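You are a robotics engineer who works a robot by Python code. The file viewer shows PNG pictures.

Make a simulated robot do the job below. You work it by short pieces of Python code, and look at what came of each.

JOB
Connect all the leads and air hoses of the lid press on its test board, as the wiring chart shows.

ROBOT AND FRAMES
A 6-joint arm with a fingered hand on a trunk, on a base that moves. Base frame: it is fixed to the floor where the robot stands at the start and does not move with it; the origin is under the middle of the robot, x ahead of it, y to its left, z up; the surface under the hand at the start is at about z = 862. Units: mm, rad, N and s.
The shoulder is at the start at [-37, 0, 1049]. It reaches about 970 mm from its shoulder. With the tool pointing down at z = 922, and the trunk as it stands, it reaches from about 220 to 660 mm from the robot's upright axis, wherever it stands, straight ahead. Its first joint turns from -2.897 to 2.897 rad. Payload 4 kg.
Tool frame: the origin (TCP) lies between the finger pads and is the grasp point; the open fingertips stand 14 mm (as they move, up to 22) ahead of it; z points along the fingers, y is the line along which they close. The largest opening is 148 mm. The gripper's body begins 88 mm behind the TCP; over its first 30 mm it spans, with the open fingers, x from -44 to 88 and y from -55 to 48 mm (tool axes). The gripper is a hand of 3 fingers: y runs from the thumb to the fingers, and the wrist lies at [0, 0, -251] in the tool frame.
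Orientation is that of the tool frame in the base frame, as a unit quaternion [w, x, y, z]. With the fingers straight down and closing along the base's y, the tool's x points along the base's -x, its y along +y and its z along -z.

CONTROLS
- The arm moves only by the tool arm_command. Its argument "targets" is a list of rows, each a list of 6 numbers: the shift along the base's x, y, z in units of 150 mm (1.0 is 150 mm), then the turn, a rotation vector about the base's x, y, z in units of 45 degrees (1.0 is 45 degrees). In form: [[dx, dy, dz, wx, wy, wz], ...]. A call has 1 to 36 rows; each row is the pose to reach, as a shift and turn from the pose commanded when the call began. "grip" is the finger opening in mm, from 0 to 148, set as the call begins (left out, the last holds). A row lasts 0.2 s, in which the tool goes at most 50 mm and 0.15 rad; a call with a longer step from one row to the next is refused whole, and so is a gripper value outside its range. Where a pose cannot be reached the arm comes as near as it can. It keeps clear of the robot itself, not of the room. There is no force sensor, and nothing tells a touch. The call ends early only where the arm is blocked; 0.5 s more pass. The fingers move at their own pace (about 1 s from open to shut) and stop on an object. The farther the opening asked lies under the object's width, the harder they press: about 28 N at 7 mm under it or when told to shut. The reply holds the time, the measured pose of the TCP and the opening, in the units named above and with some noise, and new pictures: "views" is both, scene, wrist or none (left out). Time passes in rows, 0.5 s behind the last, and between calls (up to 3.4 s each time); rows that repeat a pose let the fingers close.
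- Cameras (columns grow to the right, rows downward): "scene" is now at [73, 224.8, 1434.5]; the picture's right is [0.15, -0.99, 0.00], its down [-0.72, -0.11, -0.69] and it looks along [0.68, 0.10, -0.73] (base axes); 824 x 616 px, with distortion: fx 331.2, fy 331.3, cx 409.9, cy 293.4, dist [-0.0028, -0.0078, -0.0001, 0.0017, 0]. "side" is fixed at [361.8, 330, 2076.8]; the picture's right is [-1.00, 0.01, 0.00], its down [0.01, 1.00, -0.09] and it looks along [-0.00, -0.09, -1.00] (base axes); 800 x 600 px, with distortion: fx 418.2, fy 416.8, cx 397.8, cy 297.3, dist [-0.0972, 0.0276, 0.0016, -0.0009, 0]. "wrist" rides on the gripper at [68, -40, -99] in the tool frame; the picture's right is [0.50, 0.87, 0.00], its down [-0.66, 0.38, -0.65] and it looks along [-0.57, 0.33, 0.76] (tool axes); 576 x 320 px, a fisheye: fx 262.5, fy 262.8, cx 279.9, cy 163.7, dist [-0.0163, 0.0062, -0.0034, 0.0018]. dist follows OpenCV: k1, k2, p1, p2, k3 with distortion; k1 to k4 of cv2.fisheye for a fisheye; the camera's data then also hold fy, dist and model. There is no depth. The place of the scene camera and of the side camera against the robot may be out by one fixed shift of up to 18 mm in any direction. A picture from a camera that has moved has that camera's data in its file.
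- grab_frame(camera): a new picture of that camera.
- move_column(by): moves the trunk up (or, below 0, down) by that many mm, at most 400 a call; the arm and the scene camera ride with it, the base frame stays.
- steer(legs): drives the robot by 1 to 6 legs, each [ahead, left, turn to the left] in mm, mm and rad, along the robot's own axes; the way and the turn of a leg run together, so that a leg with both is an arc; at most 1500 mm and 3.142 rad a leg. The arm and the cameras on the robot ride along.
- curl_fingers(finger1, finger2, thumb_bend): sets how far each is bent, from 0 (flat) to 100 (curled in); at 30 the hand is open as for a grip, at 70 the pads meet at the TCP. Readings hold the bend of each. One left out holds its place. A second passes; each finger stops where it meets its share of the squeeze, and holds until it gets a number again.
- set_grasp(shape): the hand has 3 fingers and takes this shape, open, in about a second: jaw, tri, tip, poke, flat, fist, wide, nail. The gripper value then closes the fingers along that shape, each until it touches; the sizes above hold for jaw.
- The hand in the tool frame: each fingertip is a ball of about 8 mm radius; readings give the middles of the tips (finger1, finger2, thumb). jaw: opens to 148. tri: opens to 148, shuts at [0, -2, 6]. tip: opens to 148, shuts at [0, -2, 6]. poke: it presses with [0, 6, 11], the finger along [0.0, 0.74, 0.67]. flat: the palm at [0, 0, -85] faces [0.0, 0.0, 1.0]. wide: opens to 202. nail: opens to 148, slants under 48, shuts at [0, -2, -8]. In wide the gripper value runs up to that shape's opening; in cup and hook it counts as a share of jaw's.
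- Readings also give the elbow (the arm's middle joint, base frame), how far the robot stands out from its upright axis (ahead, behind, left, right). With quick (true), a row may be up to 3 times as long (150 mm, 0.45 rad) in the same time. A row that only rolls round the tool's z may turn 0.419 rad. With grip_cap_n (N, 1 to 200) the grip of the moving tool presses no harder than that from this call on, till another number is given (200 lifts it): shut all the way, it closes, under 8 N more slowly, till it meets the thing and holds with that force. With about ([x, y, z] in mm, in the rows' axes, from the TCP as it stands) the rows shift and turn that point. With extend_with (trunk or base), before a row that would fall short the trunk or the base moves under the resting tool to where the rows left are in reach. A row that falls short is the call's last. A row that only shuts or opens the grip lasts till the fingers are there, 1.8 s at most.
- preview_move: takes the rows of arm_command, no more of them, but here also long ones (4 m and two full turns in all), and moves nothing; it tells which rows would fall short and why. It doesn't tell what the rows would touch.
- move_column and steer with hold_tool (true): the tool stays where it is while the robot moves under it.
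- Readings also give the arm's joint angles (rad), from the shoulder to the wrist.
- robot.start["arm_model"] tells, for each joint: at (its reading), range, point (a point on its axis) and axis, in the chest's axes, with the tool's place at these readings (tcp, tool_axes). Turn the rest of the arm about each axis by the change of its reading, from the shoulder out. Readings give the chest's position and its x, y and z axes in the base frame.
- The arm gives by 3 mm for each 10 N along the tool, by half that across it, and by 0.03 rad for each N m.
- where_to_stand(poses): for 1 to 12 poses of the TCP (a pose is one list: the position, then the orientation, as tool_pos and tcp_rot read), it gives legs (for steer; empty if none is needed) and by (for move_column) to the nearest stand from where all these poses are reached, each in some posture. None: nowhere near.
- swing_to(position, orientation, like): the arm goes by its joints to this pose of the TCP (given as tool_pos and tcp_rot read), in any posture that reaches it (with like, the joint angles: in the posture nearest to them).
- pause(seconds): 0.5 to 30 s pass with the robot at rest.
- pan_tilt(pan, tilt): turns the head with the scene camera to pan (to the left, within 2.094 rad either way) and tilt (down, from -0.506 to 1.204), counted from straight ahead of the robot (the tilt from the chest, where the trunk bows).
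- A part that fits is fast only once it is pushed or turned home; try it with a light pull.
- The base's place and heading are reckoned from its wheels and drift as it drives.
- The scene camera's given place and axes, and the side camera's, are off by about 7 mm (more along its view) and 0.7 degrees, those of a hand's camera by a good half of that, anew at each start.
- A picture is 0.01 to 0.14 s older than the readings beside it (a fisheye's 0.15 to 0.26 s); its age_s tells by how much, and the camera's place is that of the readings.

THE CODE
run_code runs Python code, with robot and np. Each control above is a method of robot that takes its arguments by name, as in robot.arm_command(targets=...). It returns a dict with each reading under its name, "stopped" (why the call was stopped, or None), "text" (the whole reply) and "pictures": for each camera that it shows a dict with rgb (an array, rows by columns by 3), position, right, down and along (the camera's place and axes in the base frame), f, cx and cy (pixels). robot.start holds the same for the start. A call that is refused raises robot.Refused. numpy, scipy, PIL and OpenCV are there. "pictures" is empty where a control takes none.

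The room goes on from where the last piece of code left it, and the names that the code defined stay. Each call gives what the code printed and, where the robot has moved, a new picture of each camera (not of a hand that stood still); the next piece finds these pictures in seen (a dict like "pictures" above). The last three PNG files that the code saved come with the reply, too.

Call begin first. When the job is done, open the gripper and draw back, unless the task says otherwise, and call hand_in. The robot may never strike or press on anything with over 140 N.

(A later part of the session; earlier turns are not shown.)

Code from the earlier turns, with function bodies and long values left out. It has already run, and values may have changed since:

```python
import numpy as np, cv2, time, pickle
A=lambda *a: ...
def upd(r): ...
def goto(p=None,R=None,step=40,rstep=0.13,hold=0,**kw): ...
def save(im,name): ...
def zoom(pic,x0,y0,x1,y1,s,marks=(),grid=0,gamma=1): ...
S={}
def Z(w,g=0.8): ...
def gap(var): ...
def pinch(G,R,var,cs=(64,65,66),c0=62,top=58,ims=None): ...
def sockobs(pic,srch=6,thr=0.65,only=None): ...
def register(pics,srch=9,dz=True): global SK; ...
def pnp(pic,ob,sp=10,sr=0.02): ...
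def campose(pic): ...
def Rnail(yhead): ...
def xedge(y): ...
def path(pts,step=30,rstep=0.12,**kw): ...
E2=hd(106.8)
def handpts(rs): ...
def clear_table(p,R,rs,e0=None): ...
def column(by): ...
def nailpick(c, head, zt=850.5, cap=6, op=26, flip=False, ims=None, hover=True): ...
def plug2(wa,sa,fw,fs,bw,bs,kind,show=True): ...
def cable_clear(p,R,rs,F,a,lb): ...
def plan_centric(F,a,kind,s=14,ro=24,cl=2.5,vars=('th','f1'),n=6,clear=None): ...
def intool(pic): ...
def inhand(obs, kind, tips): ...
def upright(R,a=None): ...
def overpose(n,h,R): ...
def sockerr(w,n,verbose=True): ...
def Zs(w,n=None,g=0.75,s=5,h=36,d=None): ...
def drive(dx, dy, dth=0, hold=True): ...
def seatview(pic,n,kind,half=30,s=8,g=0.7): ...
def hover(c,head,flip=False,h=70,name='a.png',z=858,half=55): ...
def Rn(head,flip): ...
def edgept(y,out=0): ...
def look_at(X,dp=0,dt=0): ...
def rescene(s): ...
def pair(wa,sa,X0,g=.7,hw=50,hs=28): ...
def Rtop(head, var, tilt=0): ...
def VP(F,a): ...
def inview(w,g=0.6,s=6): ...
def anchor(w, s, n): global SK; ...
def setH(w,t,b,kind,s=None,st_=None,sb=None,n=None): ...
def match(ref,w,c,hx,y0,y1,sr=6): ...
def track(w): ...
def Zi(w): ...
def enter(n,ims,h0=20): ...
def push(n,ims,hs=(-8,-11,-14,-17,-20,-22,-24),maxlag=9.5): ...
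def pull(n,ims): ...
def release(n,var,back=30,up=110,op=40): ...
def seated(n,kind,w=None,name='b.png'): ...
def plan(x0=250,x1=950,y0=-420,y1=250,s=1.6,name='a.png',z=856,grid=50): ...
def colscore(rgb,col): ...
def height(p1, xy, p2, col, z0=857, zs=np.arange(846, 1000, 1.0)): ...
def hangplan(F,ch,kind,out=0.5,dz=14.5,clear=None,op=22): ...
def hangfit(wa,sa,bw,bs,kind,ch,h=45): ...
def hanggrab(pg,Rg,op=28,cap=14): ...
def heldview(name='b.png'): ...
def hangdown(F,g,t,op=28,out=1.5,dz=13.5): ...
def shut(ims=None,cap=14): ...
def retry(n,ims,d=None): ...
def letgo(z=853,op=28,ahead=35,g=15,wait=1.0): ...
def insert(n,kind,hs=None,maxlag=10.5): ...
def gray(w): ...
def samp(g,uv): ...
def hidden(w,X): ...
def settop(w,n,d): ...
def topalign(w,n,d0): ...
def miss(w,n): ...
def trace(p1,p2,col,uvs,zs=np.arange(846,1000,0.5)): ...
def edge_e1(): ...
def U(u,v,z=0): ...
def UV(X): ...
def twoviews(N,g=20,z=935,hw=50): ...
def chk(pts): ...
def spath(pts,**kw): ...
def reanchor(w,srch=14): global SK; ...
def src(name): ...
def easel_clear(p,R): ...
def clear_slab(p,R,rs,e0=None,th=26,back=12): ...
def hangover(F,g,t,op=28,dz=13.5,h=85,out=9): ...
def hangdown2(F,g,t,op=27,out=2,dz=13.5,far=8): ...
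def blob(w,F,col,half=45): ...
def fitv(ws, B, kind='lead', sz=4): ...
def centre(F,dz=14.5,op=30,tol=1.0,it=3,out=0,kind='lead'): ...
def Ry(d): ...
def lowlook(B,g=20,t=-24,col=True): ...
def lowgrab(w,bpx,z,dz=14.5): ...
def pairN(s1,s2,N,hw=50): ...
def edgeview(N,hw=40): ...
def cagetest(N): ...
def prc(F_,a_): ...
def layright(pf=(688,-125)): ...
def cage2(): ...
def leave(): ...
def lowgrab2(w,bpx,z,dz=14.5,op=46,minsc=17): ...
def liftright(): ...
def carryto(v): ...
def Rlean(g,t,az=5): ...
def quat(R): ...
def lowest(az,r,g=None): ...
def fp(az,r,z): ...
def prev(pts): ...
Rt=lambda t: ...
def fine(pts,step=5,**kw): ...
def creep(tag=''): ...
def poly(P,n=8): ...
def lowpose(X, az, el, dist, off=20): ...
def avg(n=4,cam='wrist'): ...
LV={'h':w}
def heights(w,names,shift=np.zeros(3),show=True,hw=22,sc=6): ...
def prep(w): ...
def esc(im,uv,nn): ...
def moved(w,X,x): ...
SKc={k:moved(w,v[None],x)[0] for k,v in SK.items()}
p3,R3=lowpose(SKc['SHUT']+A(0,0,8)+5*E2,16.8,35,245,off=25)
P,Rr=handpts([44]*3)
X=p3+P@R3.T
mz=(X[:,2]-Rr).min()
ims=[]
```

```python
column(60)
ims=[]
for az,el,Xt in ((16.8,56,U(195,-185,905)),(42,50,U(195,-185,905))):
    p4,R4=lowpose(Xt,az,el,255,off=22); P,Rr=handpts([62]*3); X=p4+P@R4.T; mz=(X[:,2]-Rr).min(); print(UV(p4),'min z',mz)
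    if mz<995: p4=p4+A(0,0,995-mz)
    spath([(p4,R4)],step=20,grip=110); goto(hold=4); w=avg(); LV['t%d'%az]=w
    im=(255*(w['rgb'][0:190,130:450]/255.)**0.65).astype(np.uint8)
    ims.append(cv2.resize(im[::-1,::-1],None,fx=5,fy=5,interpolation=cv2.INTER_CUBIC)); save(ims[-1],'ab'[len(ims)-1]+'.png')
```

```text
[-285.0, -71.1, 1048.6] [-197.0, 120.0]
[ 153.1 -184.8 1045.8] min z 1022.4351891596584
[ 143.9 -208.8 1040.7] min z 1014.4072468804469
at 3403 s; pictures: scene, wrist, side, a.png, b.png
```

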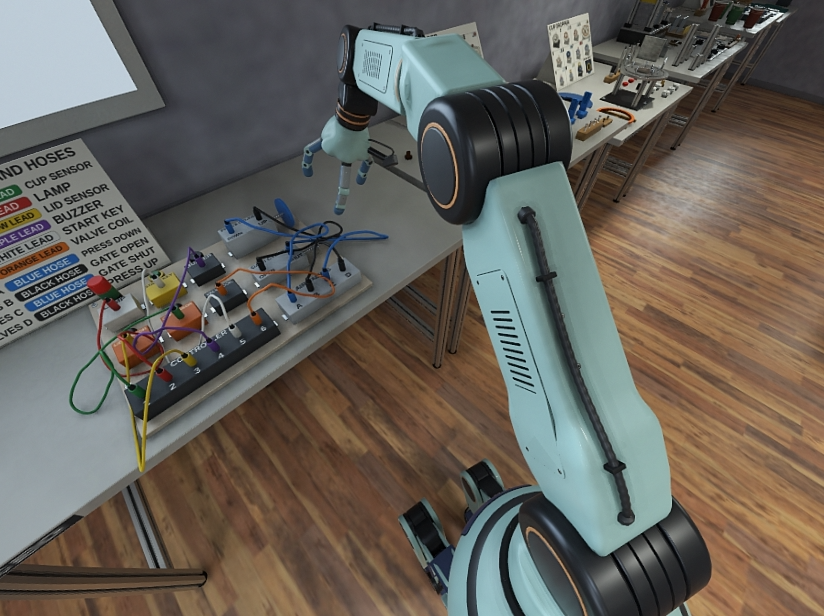

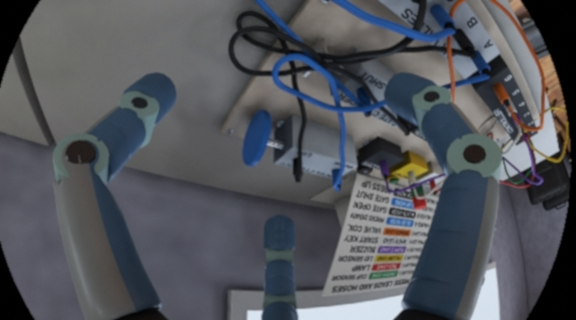

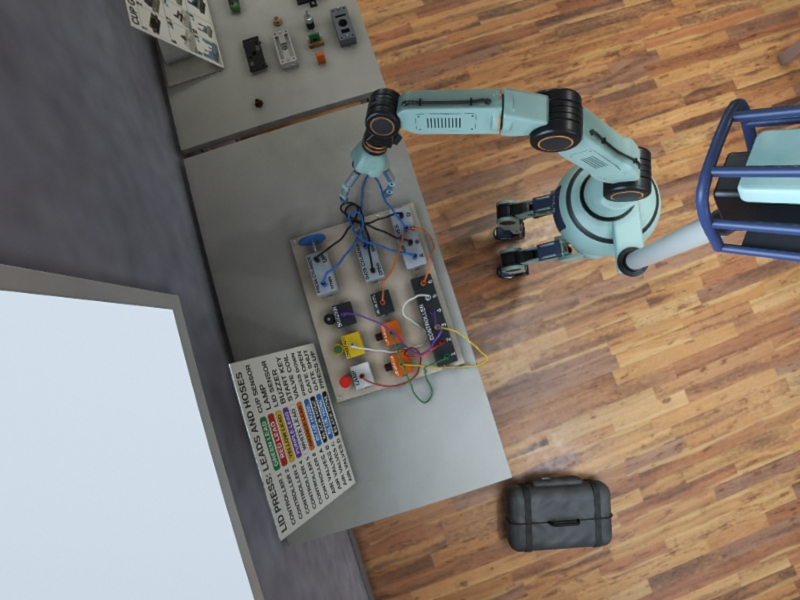

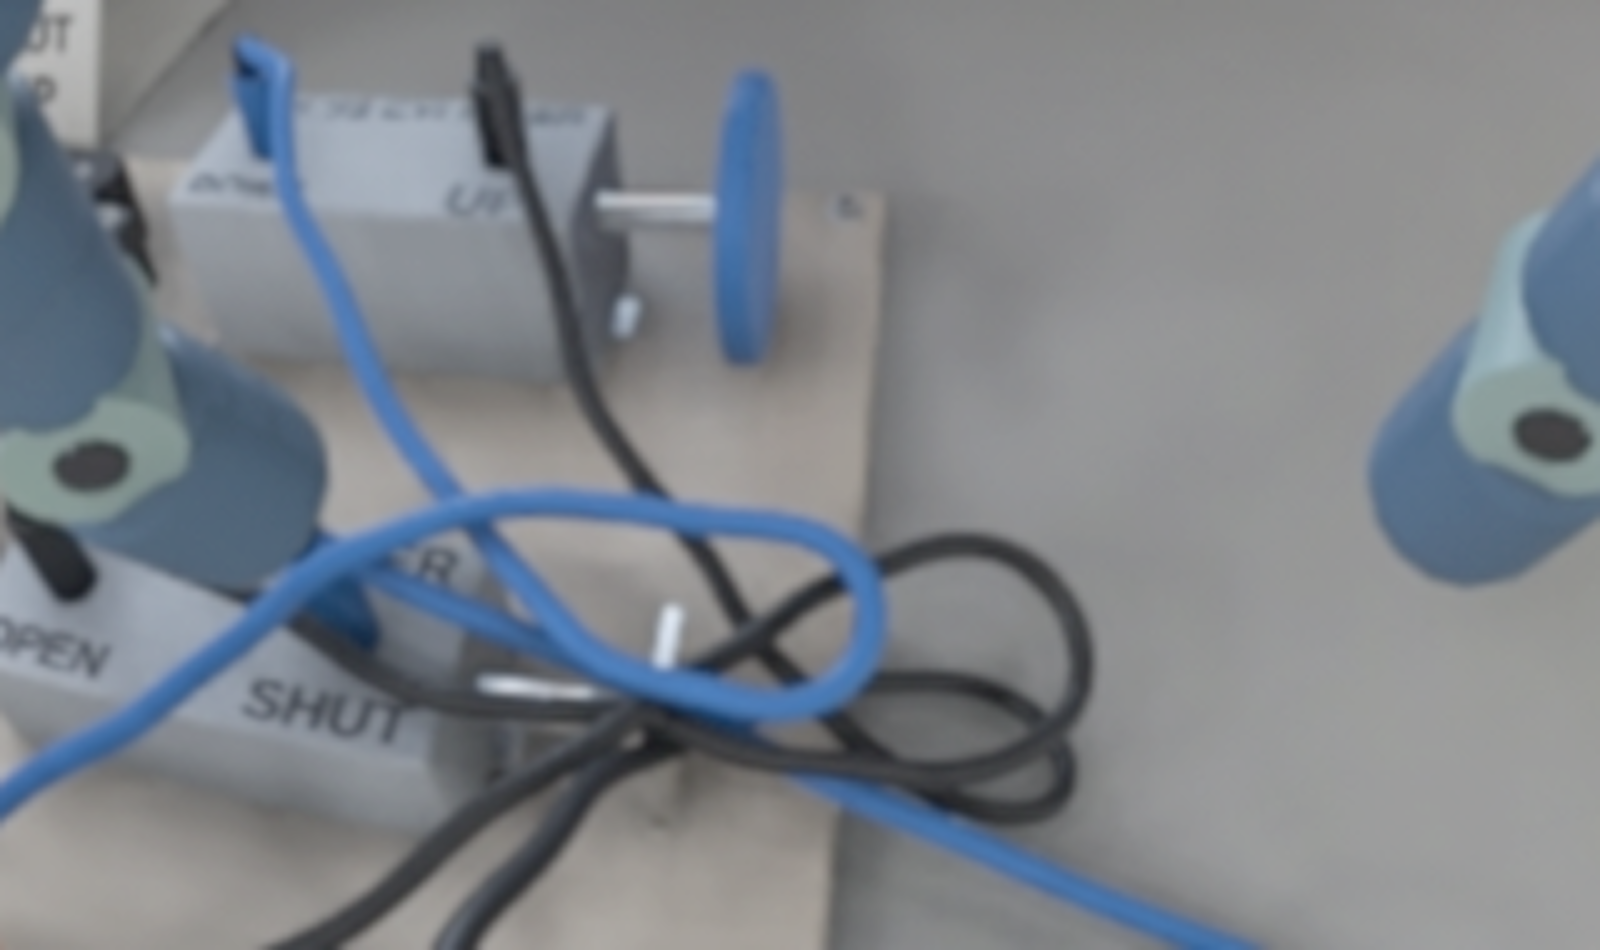

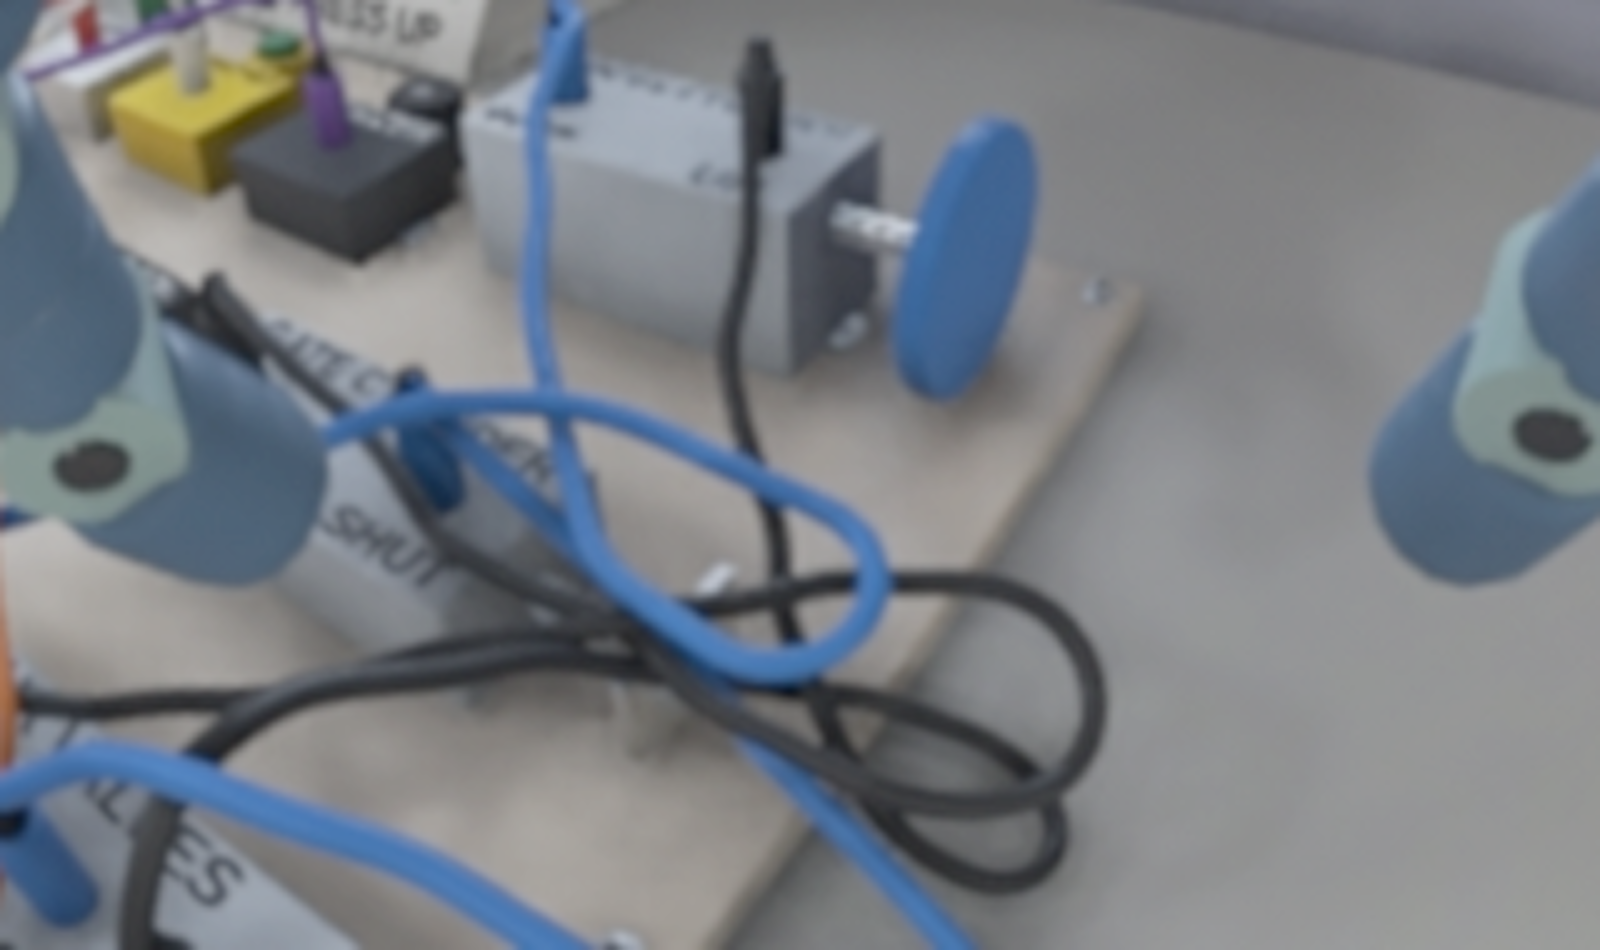

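```python
spath([(S['cp']+A(-90,0,70),S['cR'])],step=25,grip=120)
drive(-260,0,hold=False)
upd(robot.pause(seconds=5))
sd=avg(3,'side'); save(zoom(sd,280,160,500,420,4.5,grid=100,gamma=0.85),'a.png')
s=avg(3,'scene'); save(zoom(s,90,150,370,380,5,grid=100,gamma=0.85),'b.png'); print(UV(S['p']))
```

```text
[-480.5, -71.3, -0.007] [88.4, -84.8, 1109.6] [0.148, 0.265, 0.0, 1.295, 0.339, 1.176, -2.026]
[-191.7 -106.8 1109.3]
at 3412 s; pictures: scene, wrist, side, a.png, b.png
```

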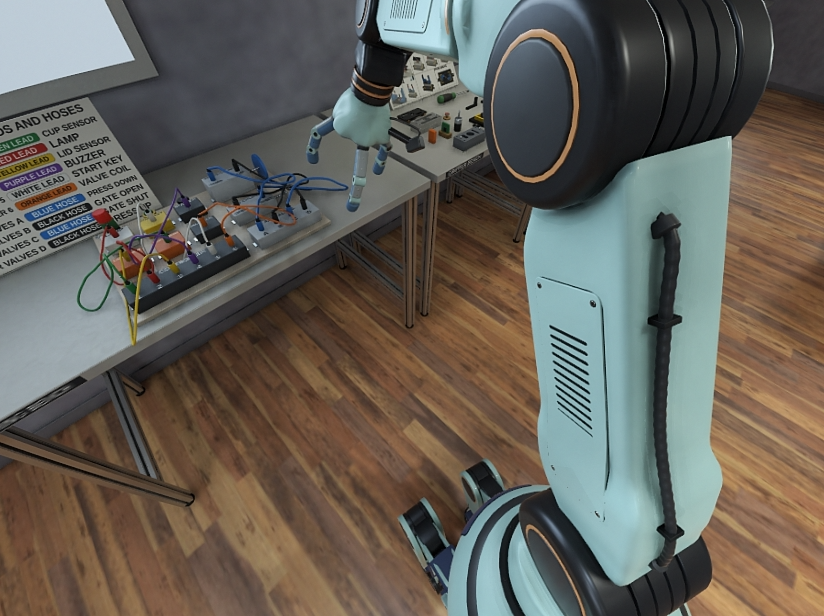

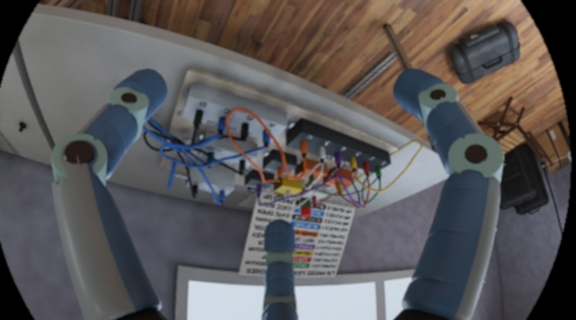

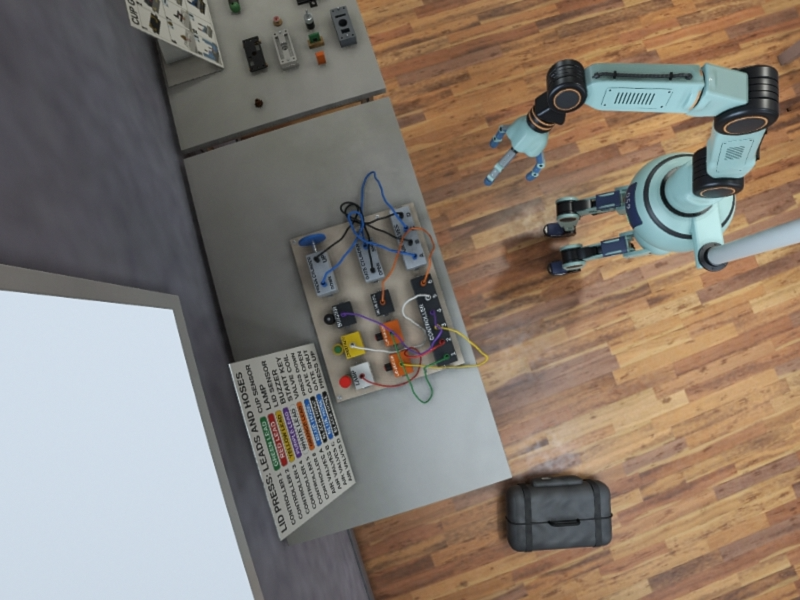

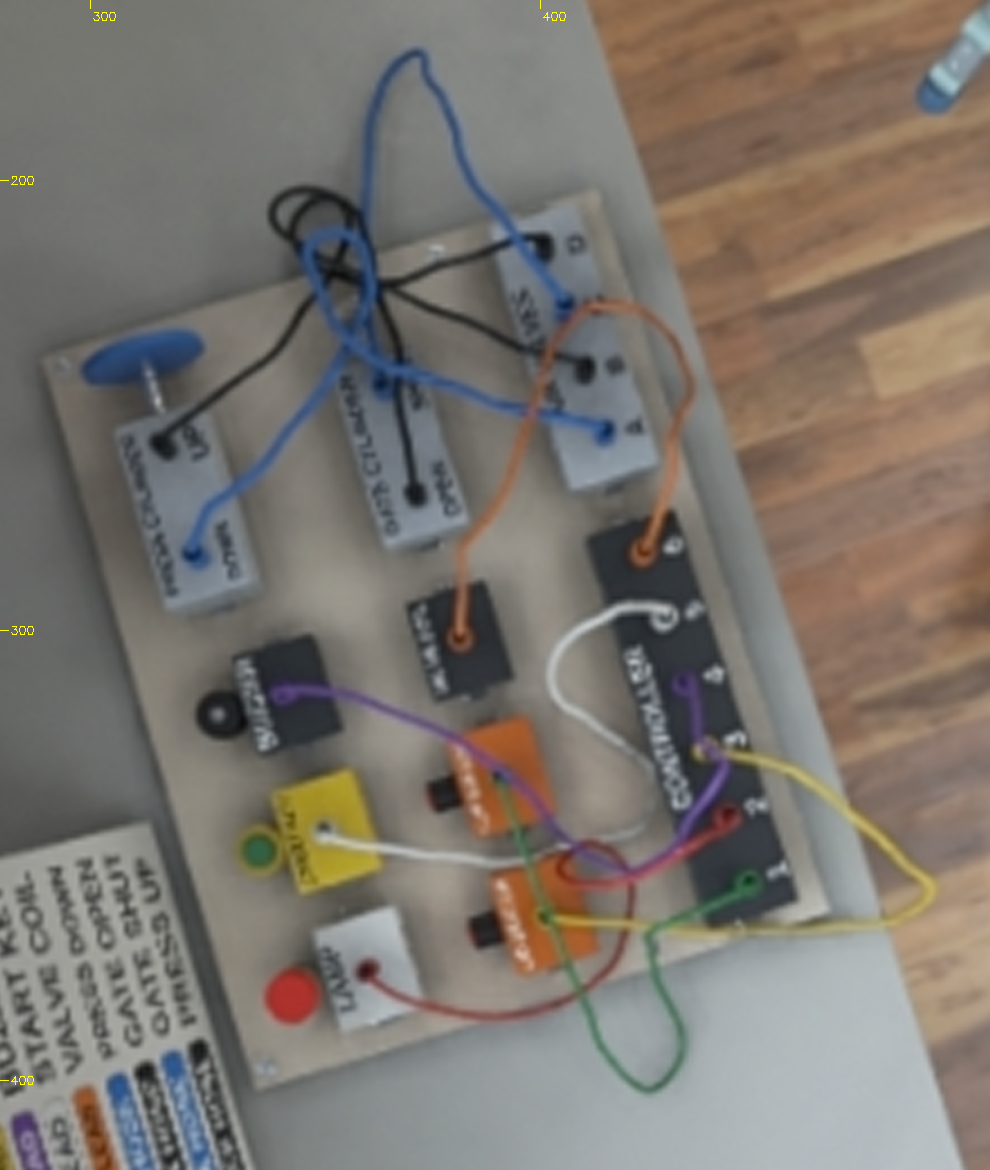

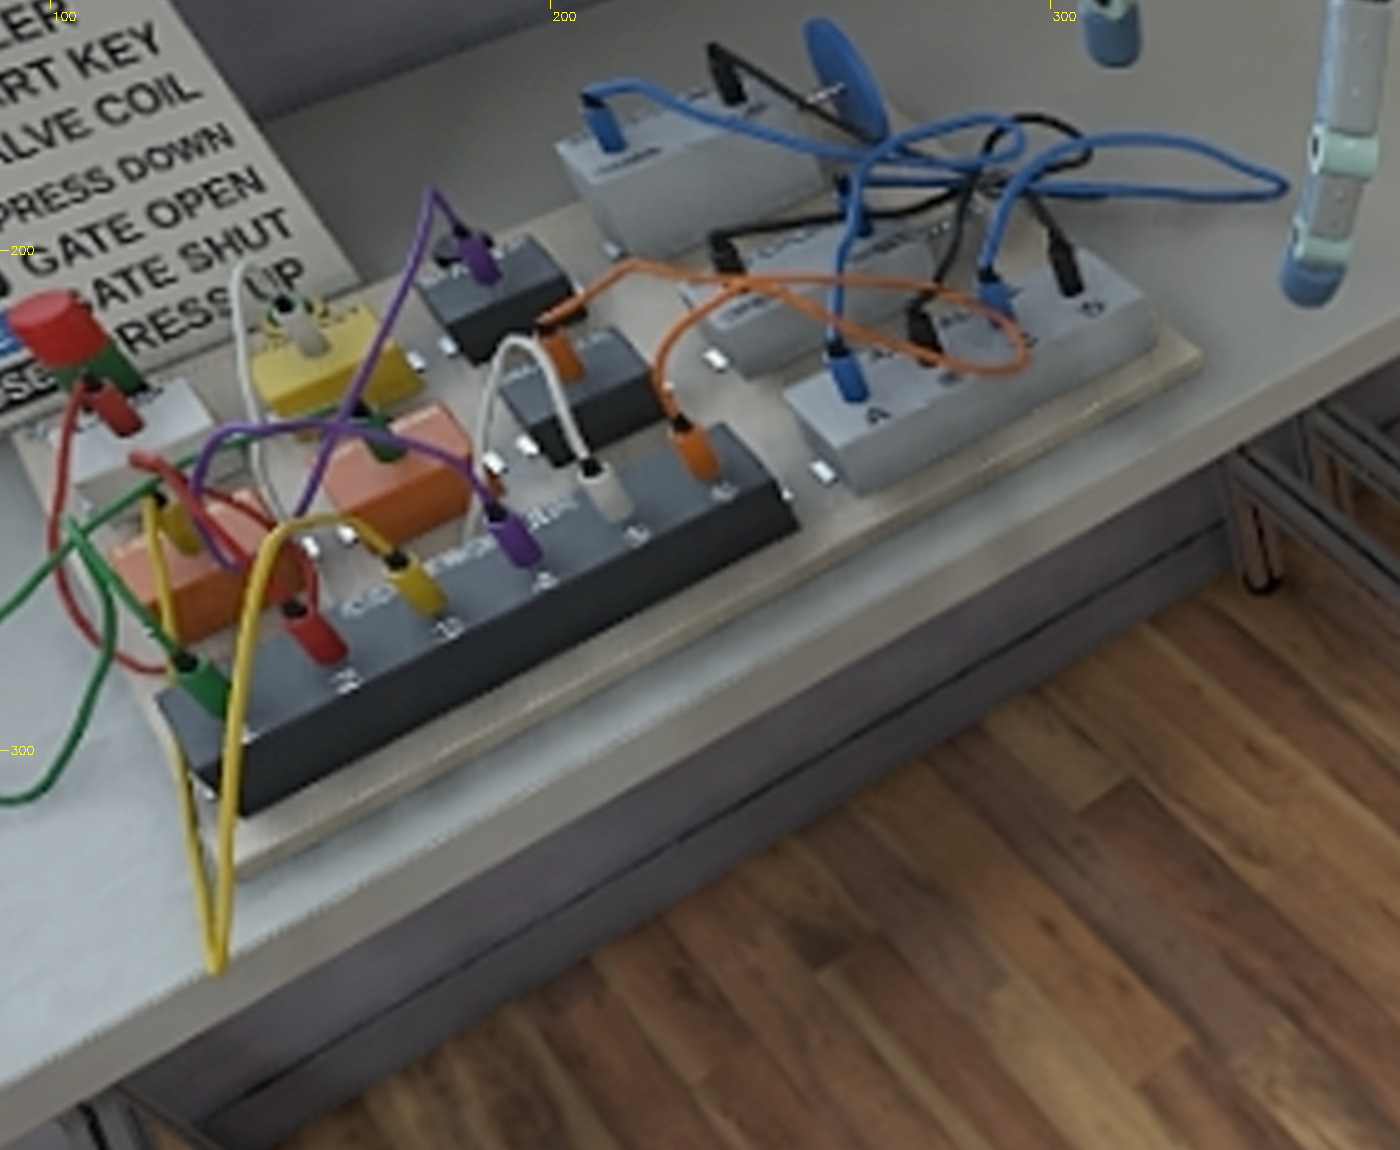

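Request:
hand_in()

```text
Handed in.
```

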